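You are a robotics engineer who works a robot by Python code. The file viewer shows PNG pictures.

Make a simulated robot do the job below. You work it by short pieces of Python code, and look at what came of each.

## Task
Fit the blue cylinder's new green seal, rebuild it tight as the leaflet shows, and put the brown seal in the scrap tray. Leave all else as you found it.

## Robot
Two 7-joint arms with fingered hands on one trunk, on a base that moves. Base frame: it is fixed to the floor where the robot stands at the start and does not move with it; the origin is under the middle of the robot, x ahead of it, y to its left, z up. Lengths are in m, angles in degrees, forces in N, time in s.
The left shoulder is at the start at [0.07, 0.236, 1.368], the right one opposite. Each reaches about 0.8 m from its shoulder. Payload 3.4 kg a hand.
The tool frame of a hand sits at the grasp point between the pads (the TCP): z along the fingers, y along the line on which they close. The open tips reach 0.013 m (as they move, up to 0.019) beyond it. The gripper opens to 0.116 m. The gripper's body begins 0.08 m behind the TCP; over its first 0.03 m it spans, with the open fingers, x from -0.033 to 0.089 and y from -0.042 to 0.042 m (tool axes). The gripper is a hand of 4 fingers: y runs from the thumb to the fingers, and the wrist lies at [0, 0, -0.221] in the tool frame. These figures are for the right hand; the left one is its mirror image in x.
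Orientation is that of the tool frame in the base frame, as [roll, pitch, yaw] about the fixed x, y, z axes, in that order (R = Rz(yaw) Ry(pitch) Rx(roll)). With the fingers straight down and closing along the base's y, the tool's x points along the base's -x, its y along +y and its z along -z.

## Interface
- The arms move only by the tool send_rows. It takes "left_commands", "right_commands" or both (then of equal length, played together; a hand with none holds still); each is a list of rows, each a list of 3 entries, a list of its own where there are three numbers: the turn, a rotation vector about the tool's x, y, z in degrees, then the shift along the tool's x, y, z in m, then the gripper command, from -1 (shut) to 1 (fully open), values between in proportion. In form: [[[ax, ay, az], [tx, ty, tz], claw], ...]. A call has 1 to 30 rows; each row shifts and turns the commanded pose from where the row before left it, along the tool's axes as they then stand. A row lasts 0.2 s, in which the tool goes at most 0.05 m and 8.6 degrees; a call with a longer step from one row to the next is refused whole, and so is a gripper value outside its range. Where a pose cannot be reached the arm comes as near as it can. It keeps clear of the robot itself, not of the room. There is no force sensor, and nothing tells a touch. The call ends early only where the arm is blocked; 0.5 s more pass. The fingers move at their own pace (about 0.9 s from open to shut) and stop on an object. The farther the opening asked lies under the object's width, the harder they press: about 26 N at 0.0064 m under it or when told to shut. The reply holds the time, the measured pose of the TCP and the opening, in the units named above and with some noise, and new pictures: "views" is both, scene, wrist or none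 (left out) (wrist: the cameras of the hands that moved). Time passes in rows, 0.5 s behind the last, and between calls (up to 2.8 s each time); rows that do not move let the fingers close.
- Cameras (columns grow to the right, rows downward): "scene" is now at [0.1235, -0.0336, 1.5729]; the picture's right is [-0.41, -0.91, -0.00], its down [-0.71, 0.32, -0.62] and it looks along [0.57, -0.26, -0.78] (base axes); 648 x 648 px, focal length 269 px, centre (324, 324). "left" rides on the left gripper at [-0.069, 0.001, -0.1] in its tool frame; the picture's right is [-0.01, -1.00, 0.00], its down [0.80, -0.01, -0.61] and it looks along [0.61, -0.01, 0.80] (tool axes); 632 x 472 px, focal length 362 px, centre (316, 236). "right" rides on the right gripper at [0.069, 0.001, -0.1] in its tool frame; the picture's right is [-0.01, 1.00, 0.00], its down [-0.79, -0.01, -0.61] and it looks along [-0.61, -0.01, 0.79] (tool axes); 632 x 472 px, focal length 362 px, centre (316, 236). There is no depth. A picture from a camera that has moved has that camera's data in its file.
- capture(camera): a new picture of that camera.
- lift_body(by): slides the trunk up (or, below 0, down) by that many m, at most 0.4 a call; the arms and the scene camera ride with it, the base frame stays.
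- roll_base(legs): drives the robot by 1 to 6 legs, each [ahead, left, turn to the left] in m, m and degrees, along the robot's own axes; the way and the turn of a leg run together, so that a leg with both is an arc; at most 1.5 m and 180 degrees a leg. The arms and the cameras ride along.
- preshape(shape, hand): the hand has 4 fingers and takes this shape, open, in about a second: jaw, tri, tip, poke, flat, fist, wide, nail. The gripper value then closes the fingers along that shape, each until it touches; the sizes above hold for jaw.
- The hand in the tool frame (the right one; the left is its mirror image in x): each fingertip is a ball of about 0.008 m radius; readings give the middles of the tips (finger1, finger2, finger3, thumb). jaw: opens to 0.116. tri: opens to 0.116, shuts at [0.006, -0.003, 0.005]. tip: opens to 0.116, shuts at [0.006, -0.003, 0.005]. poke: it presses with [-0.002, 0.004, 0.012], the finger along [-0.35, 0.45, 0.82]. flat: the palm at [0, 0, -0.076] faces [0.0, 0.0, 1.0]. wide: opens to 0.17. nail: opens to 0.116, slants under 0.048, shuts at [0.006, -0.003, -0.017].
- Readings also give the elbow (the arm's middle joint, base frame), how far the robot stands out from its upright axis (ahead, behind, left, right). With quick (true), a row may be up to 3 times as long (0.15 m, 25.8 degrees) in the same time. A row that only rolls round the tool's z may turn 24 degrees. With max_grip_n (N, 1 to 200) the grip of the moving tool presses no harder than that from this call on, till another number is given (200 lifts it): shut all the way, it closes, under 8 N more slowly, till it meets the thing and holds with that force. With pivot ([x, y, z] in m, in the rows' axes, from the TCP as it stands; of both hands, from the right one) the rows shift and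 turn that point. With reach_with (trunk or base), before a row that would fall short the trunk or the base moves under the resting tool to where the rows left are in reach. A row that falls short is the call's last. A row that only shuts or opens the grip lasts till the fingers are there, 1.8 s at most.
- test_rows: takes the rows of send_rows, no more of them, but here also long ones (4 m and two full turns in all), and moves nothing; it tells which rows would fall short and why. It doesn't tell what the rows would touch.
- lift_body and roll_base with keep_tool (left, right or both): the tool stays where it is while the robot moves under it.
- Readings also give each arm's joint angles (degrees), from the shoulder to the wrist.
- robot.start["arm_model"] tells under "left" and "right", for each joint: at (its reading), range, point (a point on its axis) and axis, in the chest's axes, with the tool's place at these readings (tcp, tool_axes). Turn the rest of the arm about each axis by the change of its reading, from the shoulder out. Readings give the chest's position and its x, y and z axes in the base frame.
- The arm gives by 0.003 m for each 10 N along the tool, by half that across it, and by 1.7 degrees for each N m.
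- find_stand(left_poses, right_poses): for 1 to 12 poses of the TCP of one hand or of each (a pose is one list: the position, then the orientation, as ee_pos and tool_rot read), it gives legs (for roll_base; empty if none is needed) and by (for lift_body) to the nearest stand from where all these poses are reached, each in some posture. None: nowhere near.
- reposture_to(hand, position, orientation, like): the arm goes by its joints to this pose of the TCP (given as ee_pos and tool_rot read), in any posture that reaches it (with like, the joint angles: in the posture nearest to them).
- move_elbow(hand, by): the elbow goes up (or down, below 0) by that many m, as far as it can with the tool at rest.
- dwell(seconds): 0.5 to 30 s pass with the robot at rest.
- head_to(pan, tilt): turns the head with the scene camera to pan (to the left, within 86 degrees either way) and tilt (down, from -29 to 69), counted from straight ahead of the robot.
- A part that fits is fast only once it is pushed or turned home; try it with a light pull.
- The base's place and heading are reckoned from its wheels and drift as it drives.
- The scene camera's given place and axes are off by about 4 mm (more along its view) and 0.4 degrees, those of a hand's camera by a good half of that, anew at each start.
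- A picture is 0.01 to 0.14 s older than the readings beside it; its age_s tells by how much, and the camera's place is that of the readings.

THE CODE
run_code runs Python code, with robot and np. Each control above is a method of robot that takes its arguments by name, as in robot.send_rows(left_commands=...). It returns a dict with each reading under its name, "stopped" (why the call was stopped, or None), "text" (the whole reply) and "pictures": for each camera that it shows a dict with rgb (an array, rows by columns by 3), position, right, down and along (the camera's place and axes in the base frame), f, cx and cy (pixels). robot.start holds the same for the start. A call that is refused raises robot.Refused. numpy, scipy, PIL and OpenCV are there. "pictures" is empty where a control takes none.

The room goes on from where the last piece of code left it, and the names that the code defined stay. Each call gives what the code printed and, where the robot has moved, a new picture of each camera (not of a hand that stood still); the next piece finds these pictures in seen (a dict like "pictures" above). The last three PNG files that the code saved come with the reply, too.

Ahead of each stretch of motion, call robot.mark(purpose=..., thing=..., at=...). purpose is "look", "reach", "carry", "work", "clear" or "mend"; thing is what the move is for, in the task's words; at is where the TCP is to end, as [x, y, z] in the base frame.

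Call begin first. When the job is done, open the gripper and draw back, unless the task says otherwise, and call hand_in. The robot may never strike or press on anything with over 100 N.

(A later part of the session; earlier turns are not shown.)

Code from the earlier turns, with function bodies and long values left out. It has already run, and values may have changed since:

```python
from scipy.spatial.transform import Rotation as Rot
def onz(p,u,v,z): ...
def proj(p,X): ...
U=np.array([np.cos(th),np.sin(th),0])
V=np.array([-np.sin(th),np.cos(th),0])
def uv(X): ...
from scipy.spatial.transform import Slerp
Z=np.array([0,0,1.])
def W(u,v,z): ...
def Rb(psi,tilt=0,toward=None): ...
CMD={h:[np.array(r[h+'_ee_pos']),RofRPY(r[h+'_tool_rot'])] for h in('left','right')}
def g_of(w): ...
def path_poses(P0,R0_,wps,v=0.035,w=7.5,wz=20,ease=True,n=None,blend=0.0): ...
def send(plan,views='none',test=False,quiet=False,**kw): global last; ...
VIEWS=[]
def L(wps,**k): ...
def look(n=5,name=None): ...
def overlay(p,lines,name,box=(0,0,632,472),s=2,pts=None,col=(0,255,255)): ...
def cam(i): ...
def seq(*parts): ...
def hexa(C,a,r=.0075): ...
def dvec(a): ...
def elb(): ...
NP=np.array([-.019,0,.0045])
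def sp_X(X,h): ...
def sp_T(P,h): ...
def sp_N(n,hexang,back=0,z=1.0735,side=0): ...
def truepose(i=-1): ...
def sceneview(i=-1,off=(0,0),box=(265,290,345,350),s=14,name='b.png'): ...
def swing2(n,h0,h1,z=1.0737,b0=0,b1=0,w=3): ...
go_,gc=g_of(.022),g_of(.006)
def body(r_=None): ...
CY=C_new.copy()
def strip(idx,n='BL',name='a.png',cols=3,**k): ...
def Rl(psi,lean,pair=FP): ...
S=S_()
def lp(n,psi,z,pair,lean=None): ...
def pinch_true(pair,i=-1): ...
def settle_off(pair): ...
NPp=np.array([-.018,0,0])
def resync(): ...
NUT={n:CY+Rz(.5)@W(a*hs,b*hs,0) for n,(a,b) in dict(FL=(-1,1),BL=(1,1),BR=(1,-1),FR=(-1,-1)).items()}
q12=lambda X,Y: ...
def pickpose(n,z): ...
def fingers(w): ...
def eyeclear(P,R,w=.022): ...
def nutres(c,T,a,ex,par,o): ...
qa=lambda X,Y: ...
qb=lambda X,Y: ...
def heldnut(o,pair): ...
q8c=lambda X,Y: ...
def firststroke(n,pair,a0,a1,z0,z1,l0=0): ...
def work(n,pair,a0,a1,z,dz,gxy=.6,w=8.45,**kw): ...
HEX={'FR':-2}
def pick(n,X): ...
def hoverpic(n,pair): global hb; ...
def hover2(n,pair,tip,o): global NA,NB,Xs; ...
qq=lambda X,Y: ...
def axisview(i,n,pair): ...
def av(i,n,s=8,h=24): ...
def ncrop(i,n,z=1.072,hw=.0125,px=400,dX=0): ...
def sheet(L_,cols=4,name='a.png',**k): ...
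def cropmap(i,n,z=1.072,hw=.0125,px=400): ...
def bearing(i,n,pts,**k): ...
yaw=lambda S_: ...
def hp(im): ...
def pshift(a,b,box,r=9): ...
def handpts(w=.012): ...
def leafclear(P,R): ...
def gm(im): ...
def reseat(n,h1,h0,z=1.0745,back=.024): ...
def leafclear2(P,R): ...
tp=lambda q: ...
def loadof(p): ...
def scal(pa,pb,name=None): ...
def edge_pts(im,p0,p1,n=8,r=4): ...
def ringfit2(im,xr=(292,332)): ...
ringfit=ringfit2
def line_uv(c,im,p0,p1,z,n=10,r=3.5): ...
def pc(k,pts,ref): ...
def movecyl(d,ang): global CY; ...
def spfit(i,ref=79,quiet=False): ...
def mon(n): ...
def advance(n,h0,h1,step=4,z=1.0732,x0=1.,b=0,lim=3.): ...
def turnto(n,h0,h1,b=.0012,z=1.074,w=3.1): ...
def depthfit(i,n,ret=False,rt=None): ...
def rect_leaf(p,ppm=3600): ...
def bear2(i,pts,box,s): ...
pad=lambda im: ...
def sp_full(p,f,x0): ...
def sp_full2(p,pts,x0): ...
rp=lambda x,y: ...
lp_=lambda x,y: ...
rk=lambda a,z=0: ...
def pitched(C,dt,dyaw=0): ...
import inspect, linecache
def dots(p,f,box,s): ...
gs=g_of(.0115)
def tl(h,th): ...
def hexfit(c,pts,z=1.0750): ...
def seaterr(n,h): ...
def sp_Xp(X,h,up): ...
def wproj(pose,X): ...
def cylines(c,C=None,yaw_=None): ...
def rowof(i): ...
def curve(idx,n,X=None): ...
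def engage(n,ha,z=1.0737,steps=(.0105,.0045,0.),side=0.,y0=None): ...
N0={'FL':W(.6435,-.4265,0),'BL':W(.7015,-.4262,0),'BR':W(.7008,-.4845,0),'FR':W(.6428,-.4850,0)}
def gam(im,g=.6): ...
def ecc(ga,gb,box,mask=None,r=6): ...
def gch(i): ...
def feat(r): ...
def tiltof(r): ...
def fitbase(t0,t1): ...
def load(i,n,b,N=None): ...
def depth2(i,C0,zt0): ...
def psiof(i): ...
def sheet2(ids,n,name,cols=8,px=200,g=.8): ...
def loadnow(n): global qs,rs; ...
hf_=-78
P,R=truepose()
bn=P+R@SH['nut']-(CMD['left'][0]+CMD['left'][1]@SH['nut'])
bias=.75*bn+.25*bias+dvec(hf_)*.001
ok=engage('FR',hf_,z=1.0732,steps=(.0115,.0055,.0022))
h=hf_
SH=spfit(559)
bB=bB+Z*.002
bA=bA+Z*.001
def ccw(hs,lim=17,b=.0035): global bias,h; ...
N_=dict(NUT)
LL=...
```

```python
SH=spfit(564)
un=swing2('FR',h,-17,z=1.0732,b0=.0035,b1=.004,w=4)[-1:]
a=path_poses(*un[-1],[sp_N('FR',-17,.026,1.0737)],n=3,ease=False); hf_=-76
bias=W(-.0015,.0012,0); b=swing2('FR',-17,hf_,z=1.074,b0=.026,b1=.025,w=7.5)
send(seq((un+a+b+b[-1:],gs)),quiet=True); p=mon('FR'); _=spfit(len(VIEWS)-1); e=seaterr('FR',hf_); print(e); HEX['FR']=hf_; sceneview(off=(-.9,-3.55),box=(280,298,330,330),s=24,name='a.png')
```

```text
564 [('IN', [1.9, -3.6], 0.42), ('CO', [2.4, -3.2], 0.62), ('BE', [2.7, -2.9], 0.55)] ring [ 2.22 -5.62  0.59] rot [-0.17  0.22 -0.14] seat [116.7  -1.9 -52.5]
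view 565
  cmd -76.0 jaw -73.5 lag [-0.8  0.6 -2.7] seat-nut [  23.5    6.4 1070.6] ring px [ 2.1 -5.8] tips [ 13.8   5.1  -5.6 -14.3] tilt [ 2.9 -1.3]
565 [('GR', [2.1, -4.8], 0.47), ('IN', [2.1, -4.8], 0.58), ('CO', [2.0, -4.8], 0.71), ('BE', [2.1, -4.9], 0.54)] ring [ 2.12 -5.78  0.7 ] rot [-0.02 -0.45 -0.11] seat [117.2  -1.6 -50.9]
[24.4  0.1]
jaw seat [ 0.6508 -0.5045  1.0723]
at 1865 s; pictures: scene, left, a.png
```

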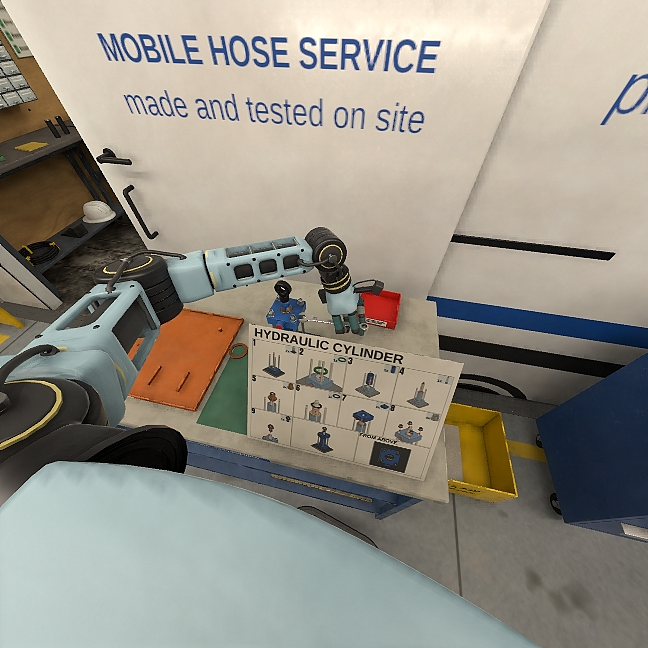

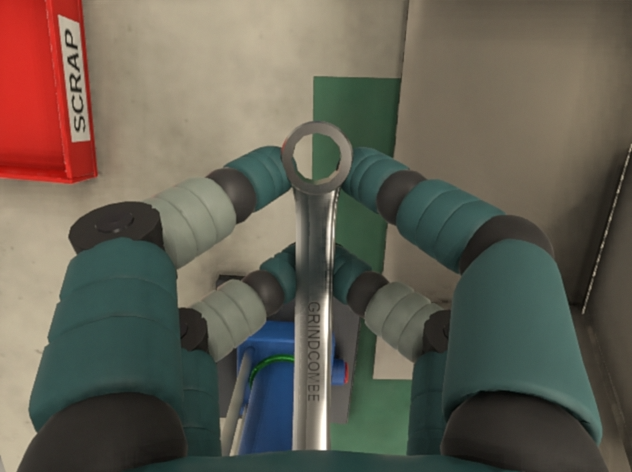

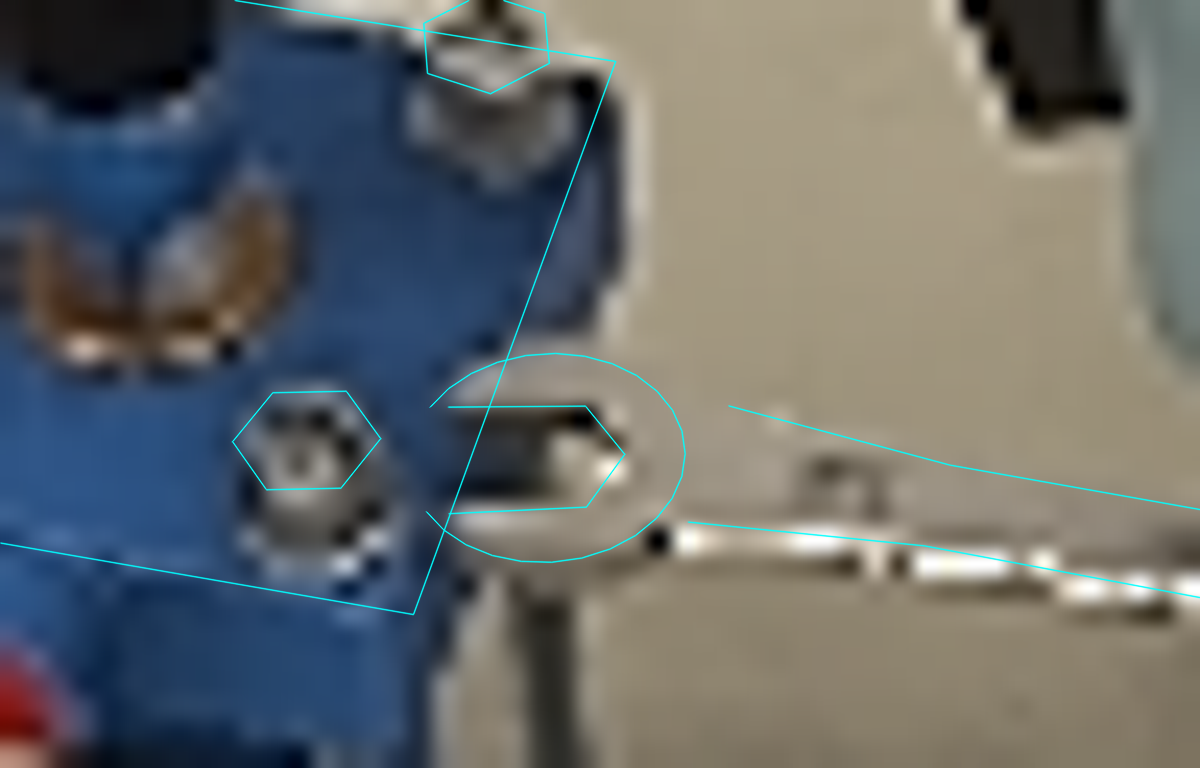

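```python
SH=spfit(565,quiet=True); bias=W(-.0011,.0015,0)
ok=engage('FR',hf_,z=1.0732,steps=(.0105,.0033)); h=hf_
if ok:
    bB=W(-.0003,.0008,.0005); bA=W(-.0015,.002,.0008)
    ccw((-58,-38,-16),b=.0036)
else: sceneview(off=(-.9,-3.55),box=(280,298,330,330),s=24,name='a.png')
```

```text
view 566
  cmd -76.0 jaw -75.1 lag [-0.8 -1.   0.1] seat-nut [   9.4    2.2 1074.1] ring px [ 2.3 -5.6] tips [ 13.8   5.1  -5.6 -14.3] tilt [ 2.8 -1.2]
[ 9.6 -0.3]
view 567
  cmd -76.0 jaw -75.8 lag [-1.2 -1.3 -0.8] seat-nut [   2.    -0.6 1073.1] ring px [ 2.2 -5.6] tips [ 13.8   5.1  -5.6 -14.3] tilt [ 2.8 -1.2]
[ 1.8 -1.1]
view 568
  cmd -58.0 jaw -57.5 lag [-1.  -0.7  0.7] seat-nut [   2.1   -0.7 1074.1] ring px [ 2.3 -4.1] tips [ 13.8   5.1  -5.6 -14.3] tilt [ 2.6 -0.3]
   load (-57.5, -0.05, -1.01, 2.3)
view 569
  cmd -38.0 jaw -36.9 lag [-1.2  1.1 -0.7] seat-nut [   2.     0.  1073.1] ring px [ 2.3 -4.7] tips [ 13.8   5.   -5.6 -14.3] tilt [ 2.6 -0.9]
   load (-36.9, -0.06, -0.44, 2.3)
view 570
  cmd -16.0 jaw -14.7 lag [-2.1  1.4 -1. ] seat-nut [   1.4   -0.3 1073.4] ring px [ 2.1 -5.7] tips [ 13.8   5.   -5.6 -14.3] tilt [ 3.1 -1.4]
   load (-14.7, -0.06, 0.26, 2.1)
at 1874 s; pictures: scene, left
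```

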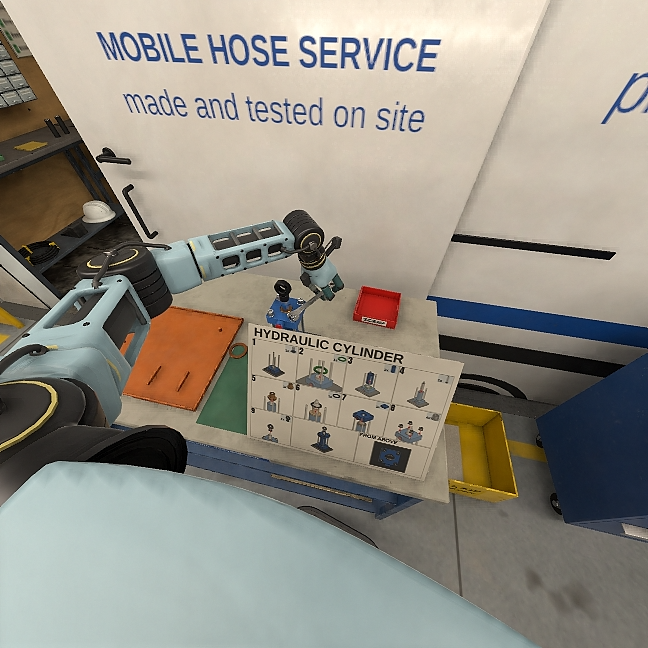

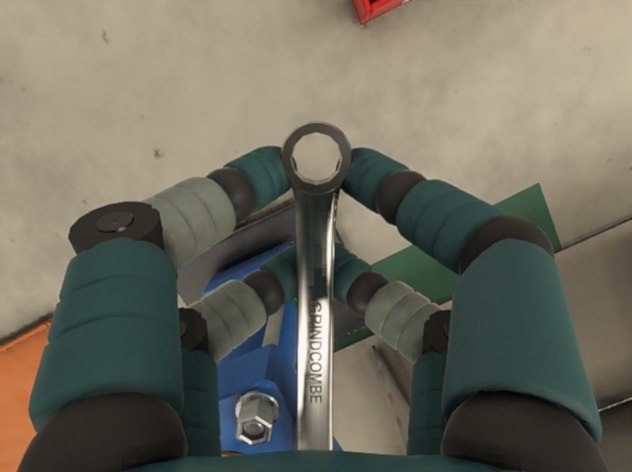

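```python
HEX['FR']=42
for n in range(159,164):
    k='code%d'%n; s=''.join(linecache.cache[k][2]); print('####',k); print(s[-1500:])
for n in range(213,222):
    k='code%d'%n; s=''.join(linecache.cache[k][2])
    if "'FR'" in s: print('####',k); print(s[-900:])
print(uv(CY),S.eye,{k:uv(v).round(4) for k,v in NUT.items()})
```

```text
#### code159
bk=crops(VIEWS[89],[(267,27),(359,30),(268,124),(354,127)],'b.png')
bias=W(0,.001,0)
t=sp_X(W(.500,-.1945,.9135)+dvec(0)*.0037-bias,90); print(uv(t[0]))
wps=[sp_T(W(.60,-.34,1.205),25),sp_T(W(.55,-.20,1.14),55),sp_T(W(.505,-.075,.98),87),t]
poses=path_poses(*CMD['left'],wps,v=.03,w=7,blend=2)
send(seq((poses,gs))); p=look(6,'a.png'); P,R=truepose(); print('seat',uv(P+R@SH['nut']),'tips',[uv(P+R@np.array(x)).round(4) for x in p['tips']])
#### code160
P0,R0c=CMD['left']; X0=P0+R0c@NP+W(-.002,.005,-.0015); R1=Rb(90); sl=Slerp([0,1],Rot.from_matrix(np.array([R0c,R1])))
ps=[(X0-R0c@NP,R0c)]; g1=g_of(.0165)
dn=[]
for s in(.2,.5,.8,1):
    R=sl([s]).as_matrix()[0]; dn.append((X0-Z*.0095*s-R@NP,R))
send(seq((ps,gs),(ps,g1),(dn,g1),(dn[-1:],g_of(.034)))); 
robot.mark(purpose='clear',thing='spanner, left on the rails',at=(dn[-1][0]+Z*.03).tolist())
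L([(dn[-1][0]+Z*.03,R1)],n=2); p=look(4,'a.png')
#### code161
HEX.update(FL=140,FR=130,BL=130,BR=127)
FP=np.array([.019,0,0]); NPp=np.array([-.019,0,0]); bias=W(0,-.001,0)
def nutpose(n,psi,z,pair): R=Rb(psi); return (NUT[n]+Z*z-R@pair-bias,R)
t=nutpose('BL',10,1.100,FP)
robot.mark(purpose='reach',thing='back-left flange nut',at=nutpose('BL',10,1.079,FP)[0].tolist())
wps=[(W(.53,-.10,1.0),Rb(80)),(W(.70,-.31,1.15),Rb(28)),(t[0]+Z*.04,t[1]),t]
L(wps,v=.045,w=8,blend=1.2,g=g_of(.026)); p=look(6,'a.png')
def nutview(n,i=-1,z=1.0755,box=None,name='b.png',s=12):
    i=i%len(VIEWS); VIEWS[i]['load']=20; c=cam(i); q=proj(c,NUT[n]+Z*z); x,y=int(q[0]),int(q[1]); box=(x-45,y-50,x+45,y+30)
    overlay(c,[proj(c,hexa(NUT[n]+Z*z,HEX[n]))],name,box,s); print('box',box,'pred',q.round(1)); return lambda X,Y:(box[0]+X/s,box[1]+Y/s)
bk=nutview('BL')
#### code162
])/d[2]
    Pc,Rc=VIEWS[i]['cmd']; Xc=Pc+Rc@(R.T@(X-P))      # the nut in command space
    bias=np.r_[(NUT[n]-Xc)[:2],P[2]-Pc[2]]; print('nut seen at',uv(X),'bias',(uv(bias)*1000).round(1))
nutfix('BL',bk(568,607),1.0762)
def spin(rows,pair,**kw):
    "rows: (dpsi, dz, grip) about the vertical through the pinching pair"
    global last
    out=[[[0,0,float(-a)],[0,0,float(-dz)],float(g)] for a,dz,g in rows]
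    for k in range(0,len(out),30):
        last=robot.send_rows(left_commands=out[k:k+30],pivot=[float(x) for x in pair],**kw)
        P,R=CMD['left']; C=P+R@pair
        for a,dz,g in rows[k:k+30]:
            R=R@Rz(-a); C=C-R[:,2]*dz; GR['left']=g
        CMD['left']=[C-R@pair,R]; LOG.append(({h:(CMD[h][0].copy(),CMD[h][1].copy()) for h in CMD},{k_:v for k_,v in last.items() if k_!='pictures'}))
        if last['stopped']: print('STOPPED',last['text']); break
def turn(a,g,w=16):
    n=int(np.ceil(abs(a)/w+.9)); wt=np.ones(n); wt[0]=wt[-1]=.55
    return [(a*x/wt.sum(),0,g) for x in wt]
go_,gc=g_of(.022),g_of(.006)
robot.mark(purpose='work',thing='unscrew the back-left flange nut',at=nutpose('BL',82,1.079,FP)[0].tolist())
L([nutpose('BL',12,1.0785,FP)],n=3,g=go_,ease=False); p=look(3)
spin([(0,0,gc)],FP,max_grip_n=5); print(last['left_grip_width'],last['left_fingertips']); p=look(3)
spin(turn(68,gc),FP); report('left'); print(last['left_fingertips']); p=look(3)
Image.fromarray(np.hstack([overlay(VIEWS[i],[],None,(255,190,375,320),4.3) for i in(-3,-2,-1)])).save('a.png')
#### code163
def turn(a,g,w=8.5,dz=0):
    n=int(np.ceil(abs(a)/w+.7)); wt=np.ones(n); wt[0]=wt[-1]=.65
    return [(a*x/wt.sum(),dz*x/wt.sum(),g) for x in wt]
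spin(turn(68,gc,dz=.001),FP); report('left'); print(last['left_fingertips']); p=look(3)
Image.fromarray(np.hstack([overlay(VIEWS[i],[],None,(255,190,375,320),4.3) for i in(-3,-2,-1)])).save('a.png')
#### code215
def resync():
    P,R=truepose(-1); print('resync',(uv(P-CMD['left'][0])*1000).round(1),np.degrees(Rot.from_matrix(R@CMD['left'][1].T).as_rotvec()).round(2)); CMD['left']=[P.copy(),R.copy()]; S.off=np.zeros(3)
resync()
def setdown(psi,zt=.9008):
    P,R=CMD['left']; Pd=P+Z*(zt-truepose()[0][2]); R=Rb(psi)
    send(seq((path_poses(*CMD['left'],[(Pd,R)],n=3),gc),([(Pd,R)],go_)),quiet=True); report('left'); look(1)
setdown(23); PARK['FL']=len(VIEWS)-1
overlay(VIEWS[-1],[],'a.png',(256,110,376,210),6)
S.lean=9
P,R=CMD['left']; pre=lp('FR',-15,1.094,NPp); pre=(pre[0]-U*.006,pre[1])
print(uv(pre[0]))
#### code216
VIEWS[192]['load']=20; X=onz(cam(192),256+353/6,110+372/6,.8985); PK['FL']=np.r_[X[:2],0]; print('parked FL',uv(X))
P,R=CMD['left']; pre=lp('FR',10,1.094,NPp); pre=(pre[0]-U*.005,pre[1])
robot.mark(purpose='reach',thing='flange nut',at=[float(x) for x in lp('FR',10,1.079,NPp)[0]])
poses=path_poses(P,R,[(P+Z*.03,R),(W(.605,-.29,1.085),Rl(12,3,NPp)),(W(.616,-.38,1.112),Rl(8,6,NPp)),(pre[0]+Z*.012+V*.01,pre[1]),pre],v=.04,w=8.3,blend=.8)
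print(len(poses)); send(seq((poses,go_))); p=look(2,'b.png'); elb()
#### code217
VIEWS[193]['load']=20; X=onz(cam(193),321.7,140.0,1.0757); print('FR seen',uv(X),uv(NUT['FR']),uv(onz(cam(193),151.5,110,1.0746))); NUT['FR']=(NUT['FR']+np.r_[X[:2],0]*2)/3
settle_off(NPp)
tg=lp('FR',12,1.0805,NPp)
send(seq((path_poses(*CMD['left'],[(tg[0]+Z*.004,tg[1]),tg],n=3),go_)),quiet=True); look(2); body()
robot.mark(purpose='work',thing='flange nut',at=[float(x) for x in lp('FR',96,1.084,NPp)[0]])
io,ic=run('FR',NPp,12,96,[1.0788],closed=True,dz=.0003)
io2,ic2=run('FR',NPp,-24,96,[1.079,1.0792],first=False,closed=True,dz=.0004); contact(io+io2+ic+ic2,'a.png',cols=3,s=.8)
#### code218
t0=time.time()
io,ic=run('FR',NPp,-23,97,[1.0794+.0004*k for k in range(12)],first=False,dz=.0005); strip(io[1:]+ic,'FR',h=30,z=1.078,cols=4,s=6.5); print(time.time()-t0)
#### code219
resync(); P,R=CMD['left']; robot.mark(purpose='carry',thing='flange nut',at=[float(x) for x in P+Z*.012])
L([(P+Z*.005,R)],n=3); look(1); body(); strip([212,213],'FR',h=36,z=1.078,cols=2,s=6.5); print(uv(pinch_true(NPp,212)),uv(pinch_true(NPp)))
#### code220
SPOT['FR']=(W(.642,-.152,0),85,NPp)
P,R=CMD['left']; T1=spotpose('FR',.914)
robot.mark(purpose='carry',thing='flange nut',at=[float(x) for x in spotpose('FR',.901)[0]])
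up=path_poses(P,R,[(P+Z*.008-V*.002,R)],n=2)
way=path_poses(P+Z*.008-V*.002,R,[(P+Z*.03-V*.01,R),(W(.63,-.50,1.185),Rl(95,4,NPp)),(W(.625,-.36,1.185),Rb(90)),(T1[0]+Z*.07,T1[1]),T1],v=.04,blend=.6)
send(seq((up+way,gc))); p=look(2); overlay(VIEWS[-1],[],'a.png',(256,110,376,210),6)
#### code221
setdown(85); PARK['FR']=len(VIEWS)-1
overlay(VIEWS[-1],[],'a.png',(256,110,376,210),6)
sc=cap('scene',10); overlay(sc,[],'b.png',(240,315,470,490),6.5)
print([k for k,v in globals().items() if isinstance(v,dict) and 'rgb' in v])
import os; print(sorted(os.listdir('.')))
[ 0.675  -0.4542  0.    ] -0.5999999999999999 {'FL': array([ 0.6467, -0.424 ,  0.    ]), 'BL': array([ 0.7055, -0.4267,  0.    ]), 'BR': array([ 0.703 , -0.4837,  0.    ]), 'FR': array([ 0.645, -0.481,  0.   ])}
at 1874 s; pictures: none, as the robot has not moved
```

```python
SH=spfit(570,quiet=True)
robot.mark(purpose='mend',thing='spanner, to the rails while the front-right nut is restarted',at=[float(x) for x in W(.5,-.065,.905)])
a=path_poses(*CMD['left'],[sp_N('FR',-17.5,.025,1.0742)],n=3,ease=False)
hv2=sp_Xp(W(.728,-.440,1.142),10,13); print({n:wproj(hv2,NUT[n]+Z*1.0755).round() for n in NUT},uv(hv2[0]))
b=path_poses(*a[-1],[sp_X(W(.684,-.509,1.083),-34),sp_Xp(W(.722,-.497,1.112),-18,6),hv2],v=.025,w=7,blend=.8)
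print([uv(P+R@SH['nut']).round(3).tolist() for P,R in a+b])
tt=send(seq((a+b,gs)),test=True)
```

```text
{'FL': array([271., 459.]), 'BL': array([289., 407.]), 'BR': array([378., 420.]), 'FR': array([351., 469.])} [ 0.8475 -0.4142  1.1045]
[[0.656, -0.487, 1.073], [0.663, -0.489, 1.073], [0.67, -0.491, 1.073], [0.676, -0.498, 1.077], [0.686, -0.502, 1.084], [0.696, -0.504, 1.093], [0.709, -0.5, 1.103], [0.718, -0.495, 1.111], [0.721, -0.486, 1.118], [0.721, -0.475, 1.123], [0.722, -0.465, 1.129], [0.724, -0.454, 1.135], [0.726, -0.445, 1.14], [0.728, -0.44, 1.142]]
left hand would fall short: row 14 (row 14: the arm is stretched; short by 0.011 m and 3.0 degrees; no clear posture reaches the last pose from here; it does with the base 0.1 m ahead and 0.0 to the left; it does with the tool turned by [0.0, -15.0, 0.0] degrees about the base axes; with reach_with the robot looks for a place from which the rows are in reach)
left fingertips at the last pose, as now bent (base frame): [[0.753, -0.57, 1.106], [0.714, -0.578, 1.105], [0.714, -0.589, 1.105], [0.751, -0.598, 1.106]]
at 1874 s; pictures: scene
```

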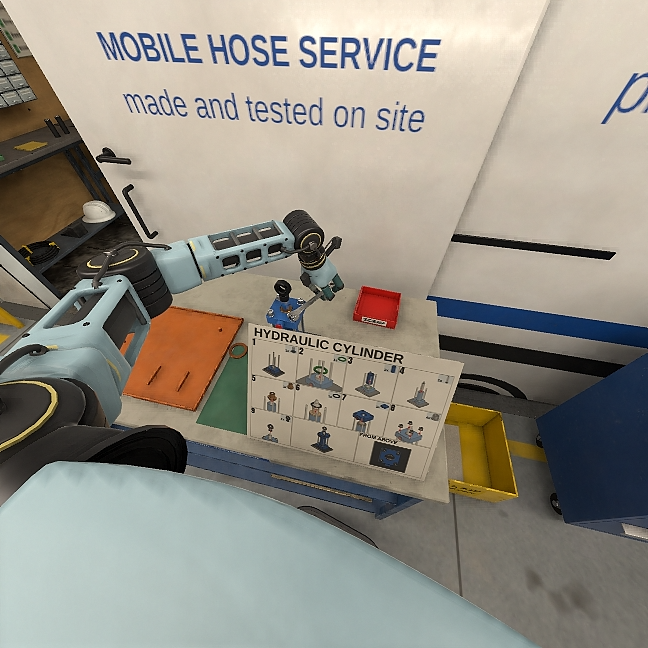

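```python
hv2=sp_Xp(W(.680,-.392,1.140),80,13); print({n:wproj(hv2,NUT[n]+Z*1.0755).round() for n in NUT},uv(hv2[0]))
b=path_poses(*a[-1],[sp_X(W(.684,-.509,1.083),-34),sp_X(W(.720,-.497,1.102),-18),sp_X(W(.726,-.445,1.105),15),sp_Xp(W(.712,-.402,1.12),52,4),hv2],v=.028,w=7.5,blend=.8)
print(len(b),[uv(P+R@SH['nut']).round(3).tolist() for P,R in a+b])
tt=send(seq((a+b,gs)),test=True)
if 'every row' in tt['text']:
    send(seq((a+b,gs)),quiet=True); p=look(10); i=len(VIEWS)-1; p['load']=20; c=cam(i); print(ringfit(p['rgb']))
    overlay(p,[],'a.png',(240,370,390,460),9)
    for n in('FL','BL'): depthfit(i,n,rt=3.1)
```

```text
{'FL': array([272., 427.]), 'BL': array([367., 421.]), 'BR': array([370., 470.]), 'FR': array([287., 475.])} [ 0.6967 -0.2709  1.1025]
19 [[0.656, -0.487, 1.073], [0.663, -0.489, 1.073], [0.67, -0.491, 1.073], [0.677, -0.499, 1.078], [0.689, -0.503, 1.085], [0.701, -0.502, 1.093], [0.713, -0.497, 1.099], [0.718, -0.489, 1.102], [0.717, -0.478, 1.103], [0.718, -0.467, 1.104], [0.721, -0.456, 1.104], [0.723, -0.446, 1.105], [0.72, -0.439, 1.108], [0.715, -0.432, 1.111], [0.713, -0.424, 1.114], [0.712, -0.415, 1.117], [0.71, -0.406, 1.119], [0.705, -0.402, 1.124], [0.697, -0.401, 1.129], [0.689, -0.399, 1.134], [0.683, -0.395, 1.138], [0.68, -0.392, 1.14]]
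every row is in reach
left fingertips at the last pose, as now bent (base frame): [[0.609, -0.389, 1.104], [0.604, -0.428, 1.103], [0.614, -0.432, 1.103], [0.635, -0.4, 1.104]]
view 571
[316.7071 158.6514  26.12  ]
571 FL ang 57 centre [ 0.6478 -0.4246] bearing 45.3 r 6.22 depth 1.49 tip r 3.1 side -0.08 score 0.34
571 BL ang 57 centre [ 0.7058 -0.4265] bearing 16.9 r 6.73 depth 0.88 tip r 3.1 side 0.05 score 0.3
at 1880 s; pictures: scene, left, a.png
```

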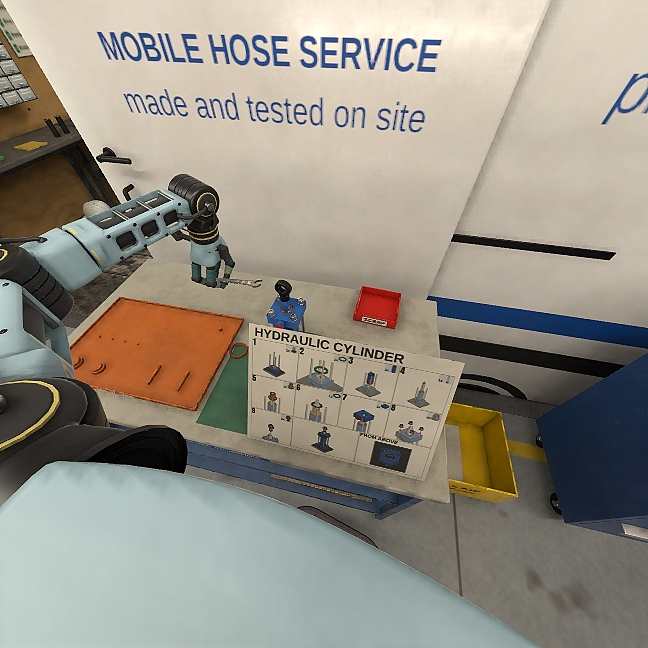

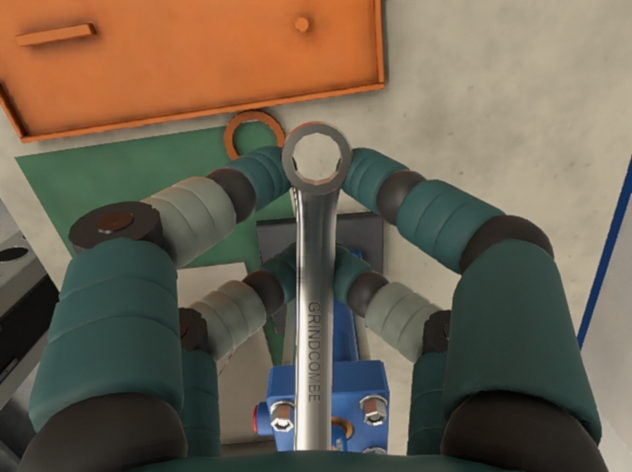

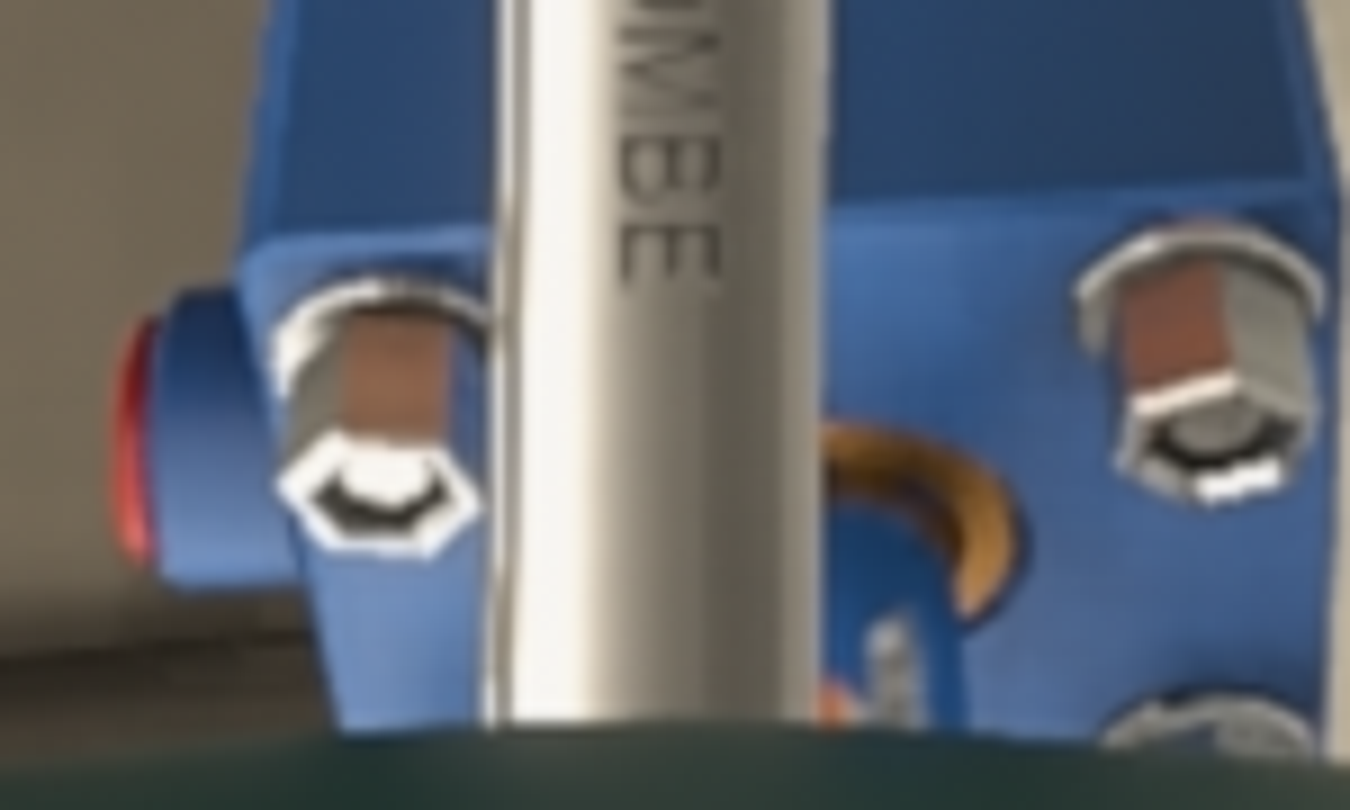

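```python
HEX.update(FL=45,BL=16); bias=W(0,.001,0)
t=sp_X(W(.5035,-.1875,.9135)-bias,90); print(uv(t[0]))
poses=path_poses(*CMD['left'],[sp_T(W(.60,-.16,1.04),85),sp_T(W(.507,-.072,.955),89),t],v=.035,w=7,blend=1.3)
print([uv(P+R@SH['nut']).round(3).tolist() for P,R in poses])
tt=send(seq((poses,gs)),test=True)
if 'every row' in tt['text']:
    send(seq((poses,gs))); p=look(6,'a.png'); P,R=truepose(); print('seat',uv(P+R@SH['nut']),'tips',[uv(P+R@np.array(x)).round(4) for x in p['tips']]); p['load']=20; c=cam(len(VIEWS)-1)
```

```text
[ 0.4989 -0.061   0.9044]
[[0.672, -0.382, 1.131], [0.656, -0.363, 1.115], [0.637, -0.341, 1.095], [0.618, -0.318, 1.075], [0.6, -0.296, 1.054], [0.581, -0.275, 1.036], [0.562, -0.255, 1.017], [0.543, -0.235, 0.998], [0.525, -0.216, 0.978], [0.513, -0.201, 0.953], [0.505, -0.192, 0.928], [0.503, -0.189, 0.914]]
every row is in reach
left fingertips at the last pose, as now bent (base frame): [[0.456, -0.143, 0.912], [0.458, -0.181, 0.902], [0.469, -0.183, 0.902], [0.483, -0.149, 0.912]]
left uvz [ 0.4932 -0.0595  0.9051] err mm [-5.7  1.5  0.7] rot err [ 0.24 -0.13  0.21] w 0.0152 q [40.2, 92.9, -93.2, 84.4, -110.5, 41.4, 24.1] chest z 1.3638 
view 572
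seat [ 0.4979 -0.1859  0.9139] tips [array([ 0.4788, -0.0395,  0.9087]), array([ 0.4883, -0.0764,  0.8987]), array([ 0.4989, -0.0762,  0.9002]), array([ 0.5069, -0.0408,  0.9079])]
at 1882 s; pictures: scene, left, a.png
```

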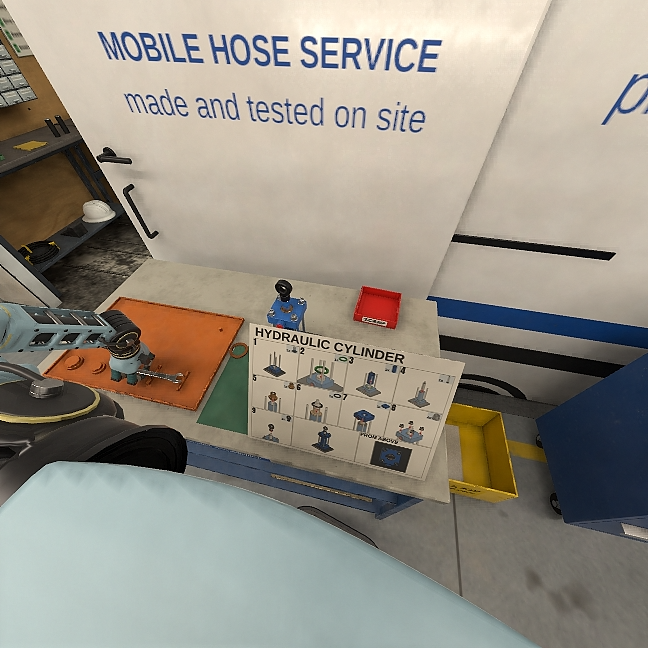

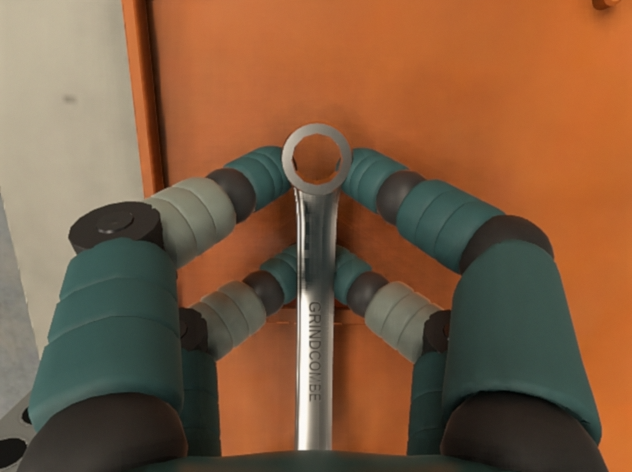

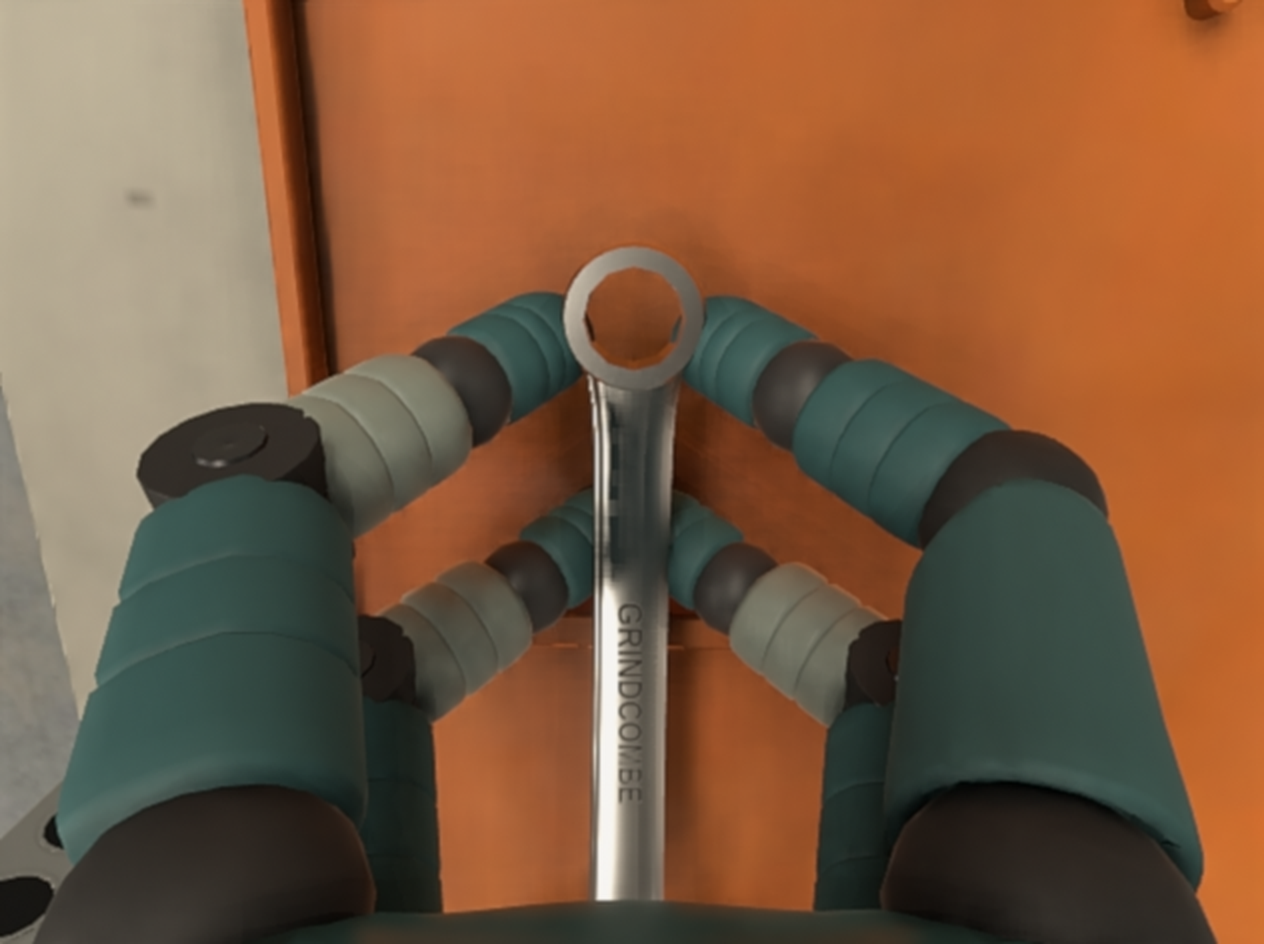

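```python
P0,R0c=CMD['left']; X0=P0+R0c@NP+W(0,-.001,-.002); R1=Rb(90); sl=Slerp([0,1],Rot.from_matrix(np.array([R0c,R1])))
ps=[(X0-R0c@NP,R0c)]; g1=g_of(.0165); dn=[]
for s in(.2,.5,.8,1):
    R=sl([s]).as_matrix()[0]; dn.append((X0-Z*.0095*s-R@NP,R))
send(seq((ps,gs),(ps,g1),(dn,g1),(dn[-1:],g_of(.034))),quiet=True); p=look(3)
robot.mark(purpose='clear',thing='spanner, left on the rails',at=(dn[-1][0]+Z*.025).tolist())
L([(dn[-1][0]+Z*.025,R1)],n=2); p=look(4,'a.png')
```

```text
view 573
left uvz [ 0.4927 -0.059   0.9283] err mm [-5.8  2.6  3.7] rot err [ 0.42 -0.4   0.63] w 0.0342 q [41.1, 95.4, -92.3, 72.4, -65.0, 43.4, -20.4] chest z 1.3633 
view 574
at 1885 s; pictures: scene, left, a.png
```

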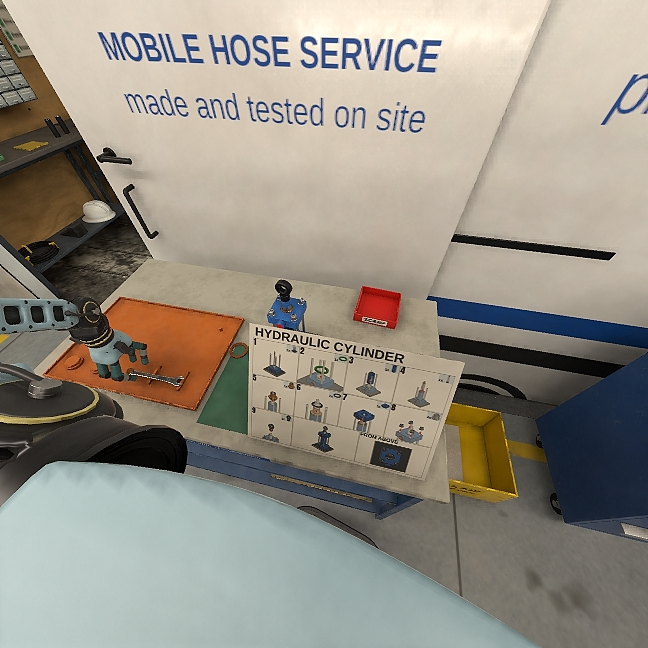

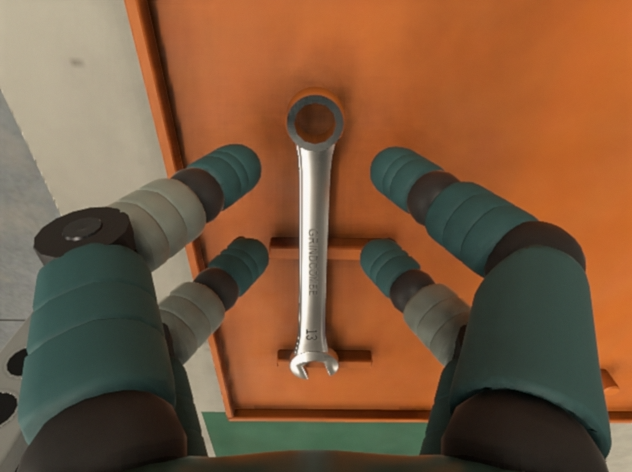

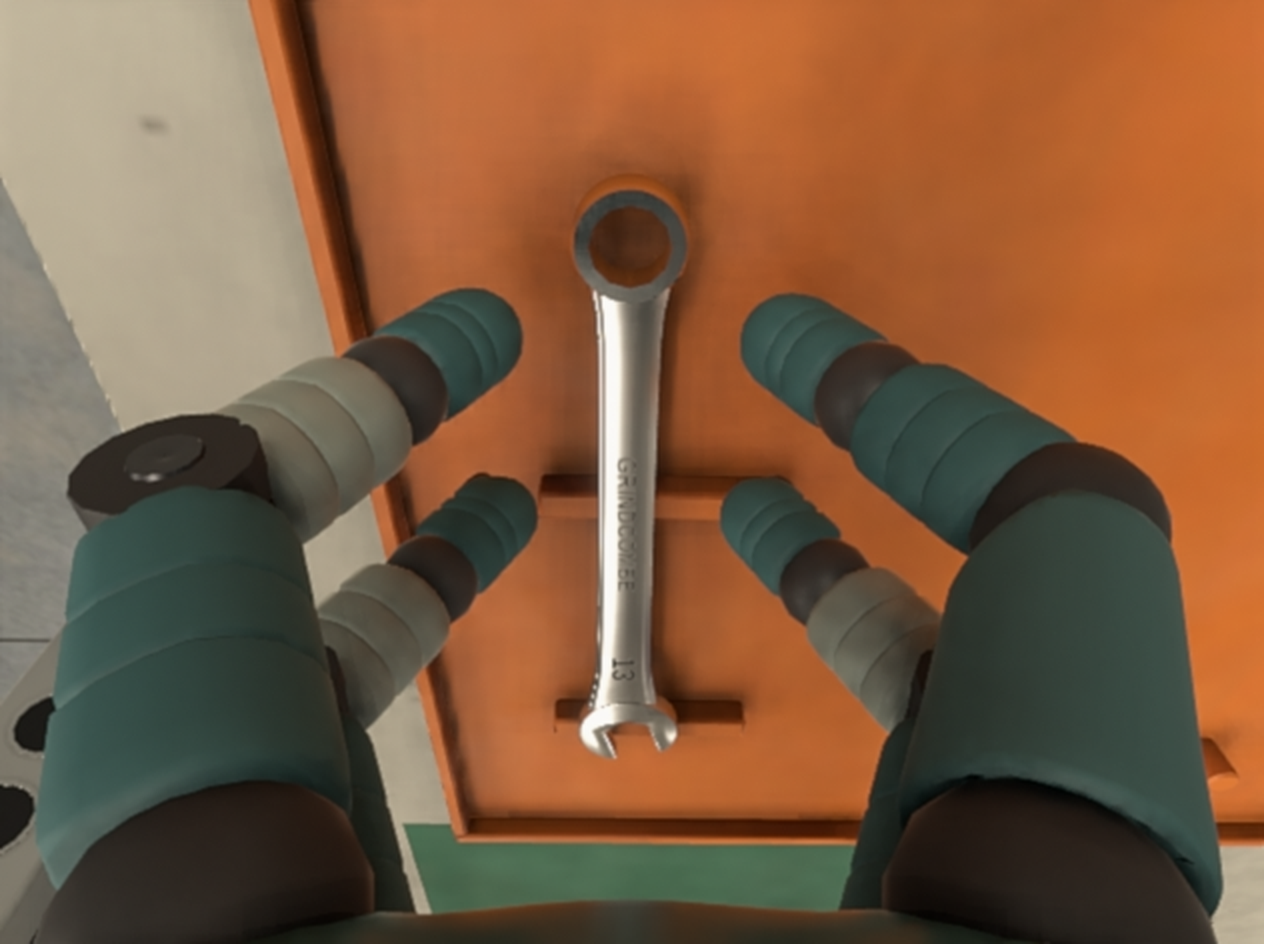

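```python
resync(); S.lean=11; P,R=CMD['left']; pre=lp('FR',-10,1.094,NPp); pre=(pre[0]-U*.003,pre[1]); b_=lp('FR',8,1.110,NPp); b_=(b_[0]-U*.008+V*.012,b_[1])
robot.mark(purpose='mend',thing='front-right flange nut, unscrew it to start it afresh',at=[float(x) for x in lp('FR',-18,1.079,NPp)[0]])
poses=path_poses(P,R,[(W(.53,-.12,1.0),Rb(70)),(W(.605,-.29,1.095),Rl(22,3,NPp)),(W(.616,-.38,1.116),Rl(10,6,NPp)),b_,pre],v=.04,w=8.3,blend=.7)
print(len(poses),[eyeclear(*q) for q in poses][-9:],[leafclear2(*q)[0] for q in poses][-9:],[eyeclear(*lp('FR',a_,1.0785,NPp)) for a_ in(-19,0,40,80,101)])
tt=send(seq((poses,go_)),test=True)
if 'every row' in tt['text']:
    send(seq((poses,go_)),max_grip_n=14); p=look(4,'b.png'); elb(); i=len(VIEWS)-1; p['load']=20; c=cam(i); q=proj(c,NUT['FR']+Z*1.0757); print(q); overlay(c,[proj(c,hexa(NUT['FR']+Z*1.0757,42))],'a.png',(int(q[0])-35,int(q[1])-42,int(q[0])+35,int(q[1])+28),10)
```

```text
resync [-6.6  3.6  2.7] [ 0.63 -0.44  0.8 ]
17 [114.2, 78.0, 44.1, 22.1, 16.0, 21.8, 15.0, 11.5, 9.6] [92, 66, 44, 38, 32, 26, 31, 29, 26] [2.4, 12.5, 13.8, 12.7, -0.5]
every row is in reach
left fingertips at the last pose, as now bent (base frame): [[0.53, -0.588, 1.092], [0.495, -0.573, 1.085], [0.476, -0.619, 1.086], [0.509, -0.634, 1.092]]
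left uvz [ 0.6233 -0.4811  1.0941] err mm [-0.4 -3.4  3.6] rot err [ 0.17  0.15 -0.25] w 0.0217 q [63.1, 67.7, -69.3, 117.0, -109.1, 83.6, -39.9] chest z 1.3632 
view 575
elbow [ 0.403 -0.226  1.314] wrist [ 0.582 -0.474  1.311] forearm-leaflet 0.165
[304.3813 147.8127]
at 1889 s; pictures: scene, left, b.png, a.png
```

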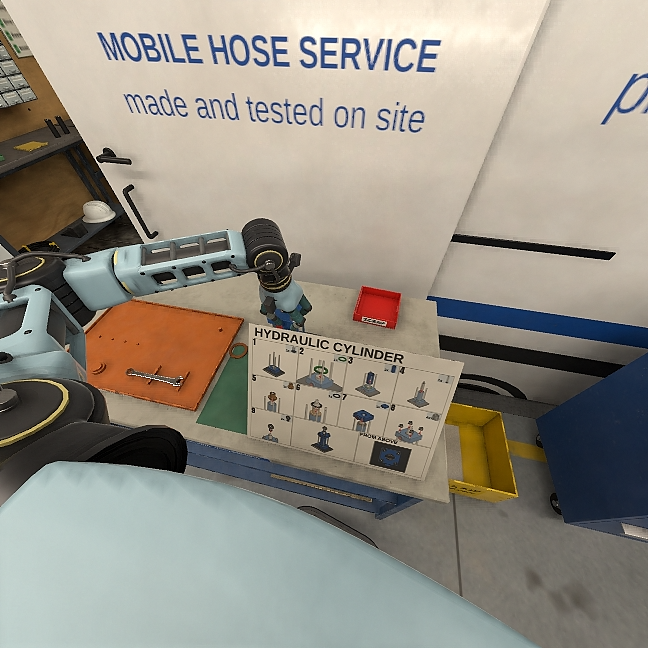

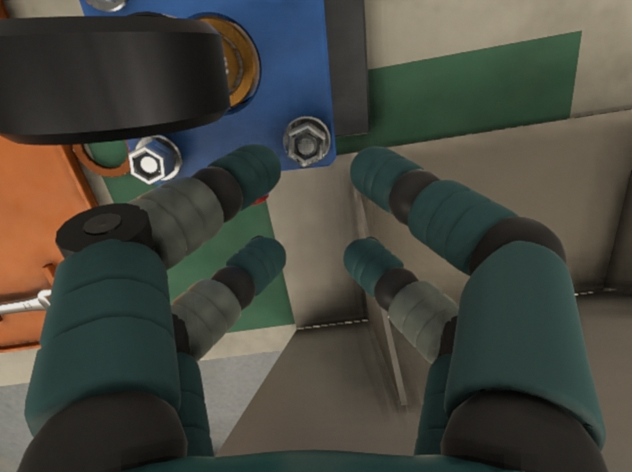

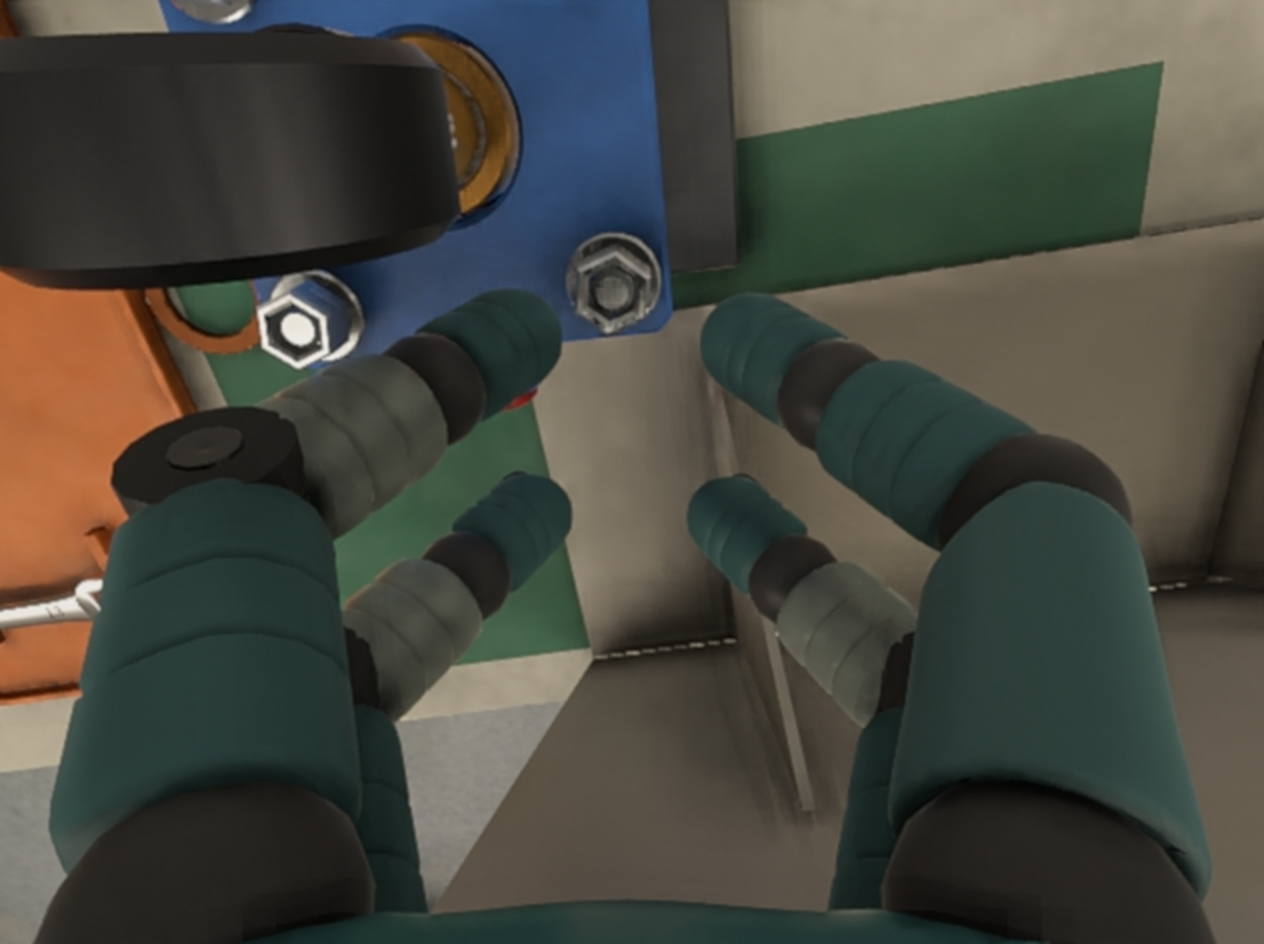

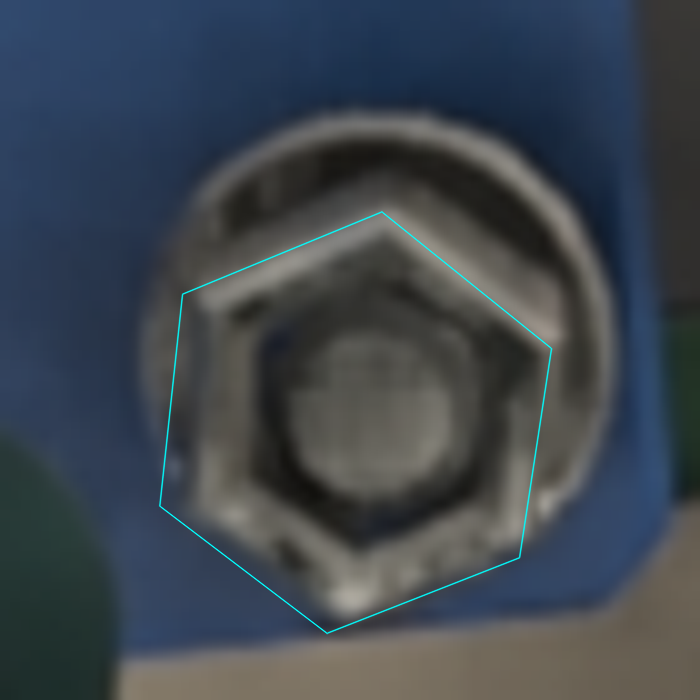

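```python
X=onz(c,int(q[0])-35+37.4,int(q[1])-42+41.0,1.0757); print(uv(X)); NUT['FR']=(NUT['FR']+2*X*[1,1,0])/3
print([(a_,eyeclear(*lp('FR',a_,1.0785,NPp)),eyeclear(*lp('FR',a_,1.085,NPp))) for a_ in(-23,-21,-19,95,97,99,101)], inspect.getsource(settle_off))
settle_off(NPp); print(uv(S.off)*1000)
tg=lp('FR',-15,1.0802,NPp)
send(seq((path_poses(*CMD['left'],[(tg[0]+Z*.004,tg[1]),tg],n=3),go_)),quiet=True); look(2); body(); print(uv(pinch_true(NPp)),uv(NUT['FR']))
strip([len(VIEWS)-1],'FR',h=40,z=1.077,cols=1,s=8)
```

```text
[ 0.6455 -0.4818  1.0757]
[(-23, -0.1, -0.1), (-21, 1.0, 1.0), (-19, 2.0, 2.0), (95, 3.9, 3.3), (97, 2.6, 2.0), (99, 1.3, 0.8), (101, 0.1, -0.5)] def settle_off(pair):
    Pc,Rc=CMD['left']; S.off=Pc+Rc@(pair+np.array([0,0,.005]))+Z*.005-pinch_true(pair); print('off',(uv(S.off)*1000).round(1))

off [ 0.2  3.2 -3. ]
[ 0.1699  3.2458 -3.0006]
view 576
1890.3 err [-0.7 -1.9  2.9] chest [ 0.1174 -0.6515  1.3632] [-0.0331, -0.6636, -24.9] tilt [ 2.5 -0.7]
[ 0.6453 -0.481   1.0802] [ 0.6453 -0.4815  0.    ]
at 1890 s; pictures: scene, left, a.png
```

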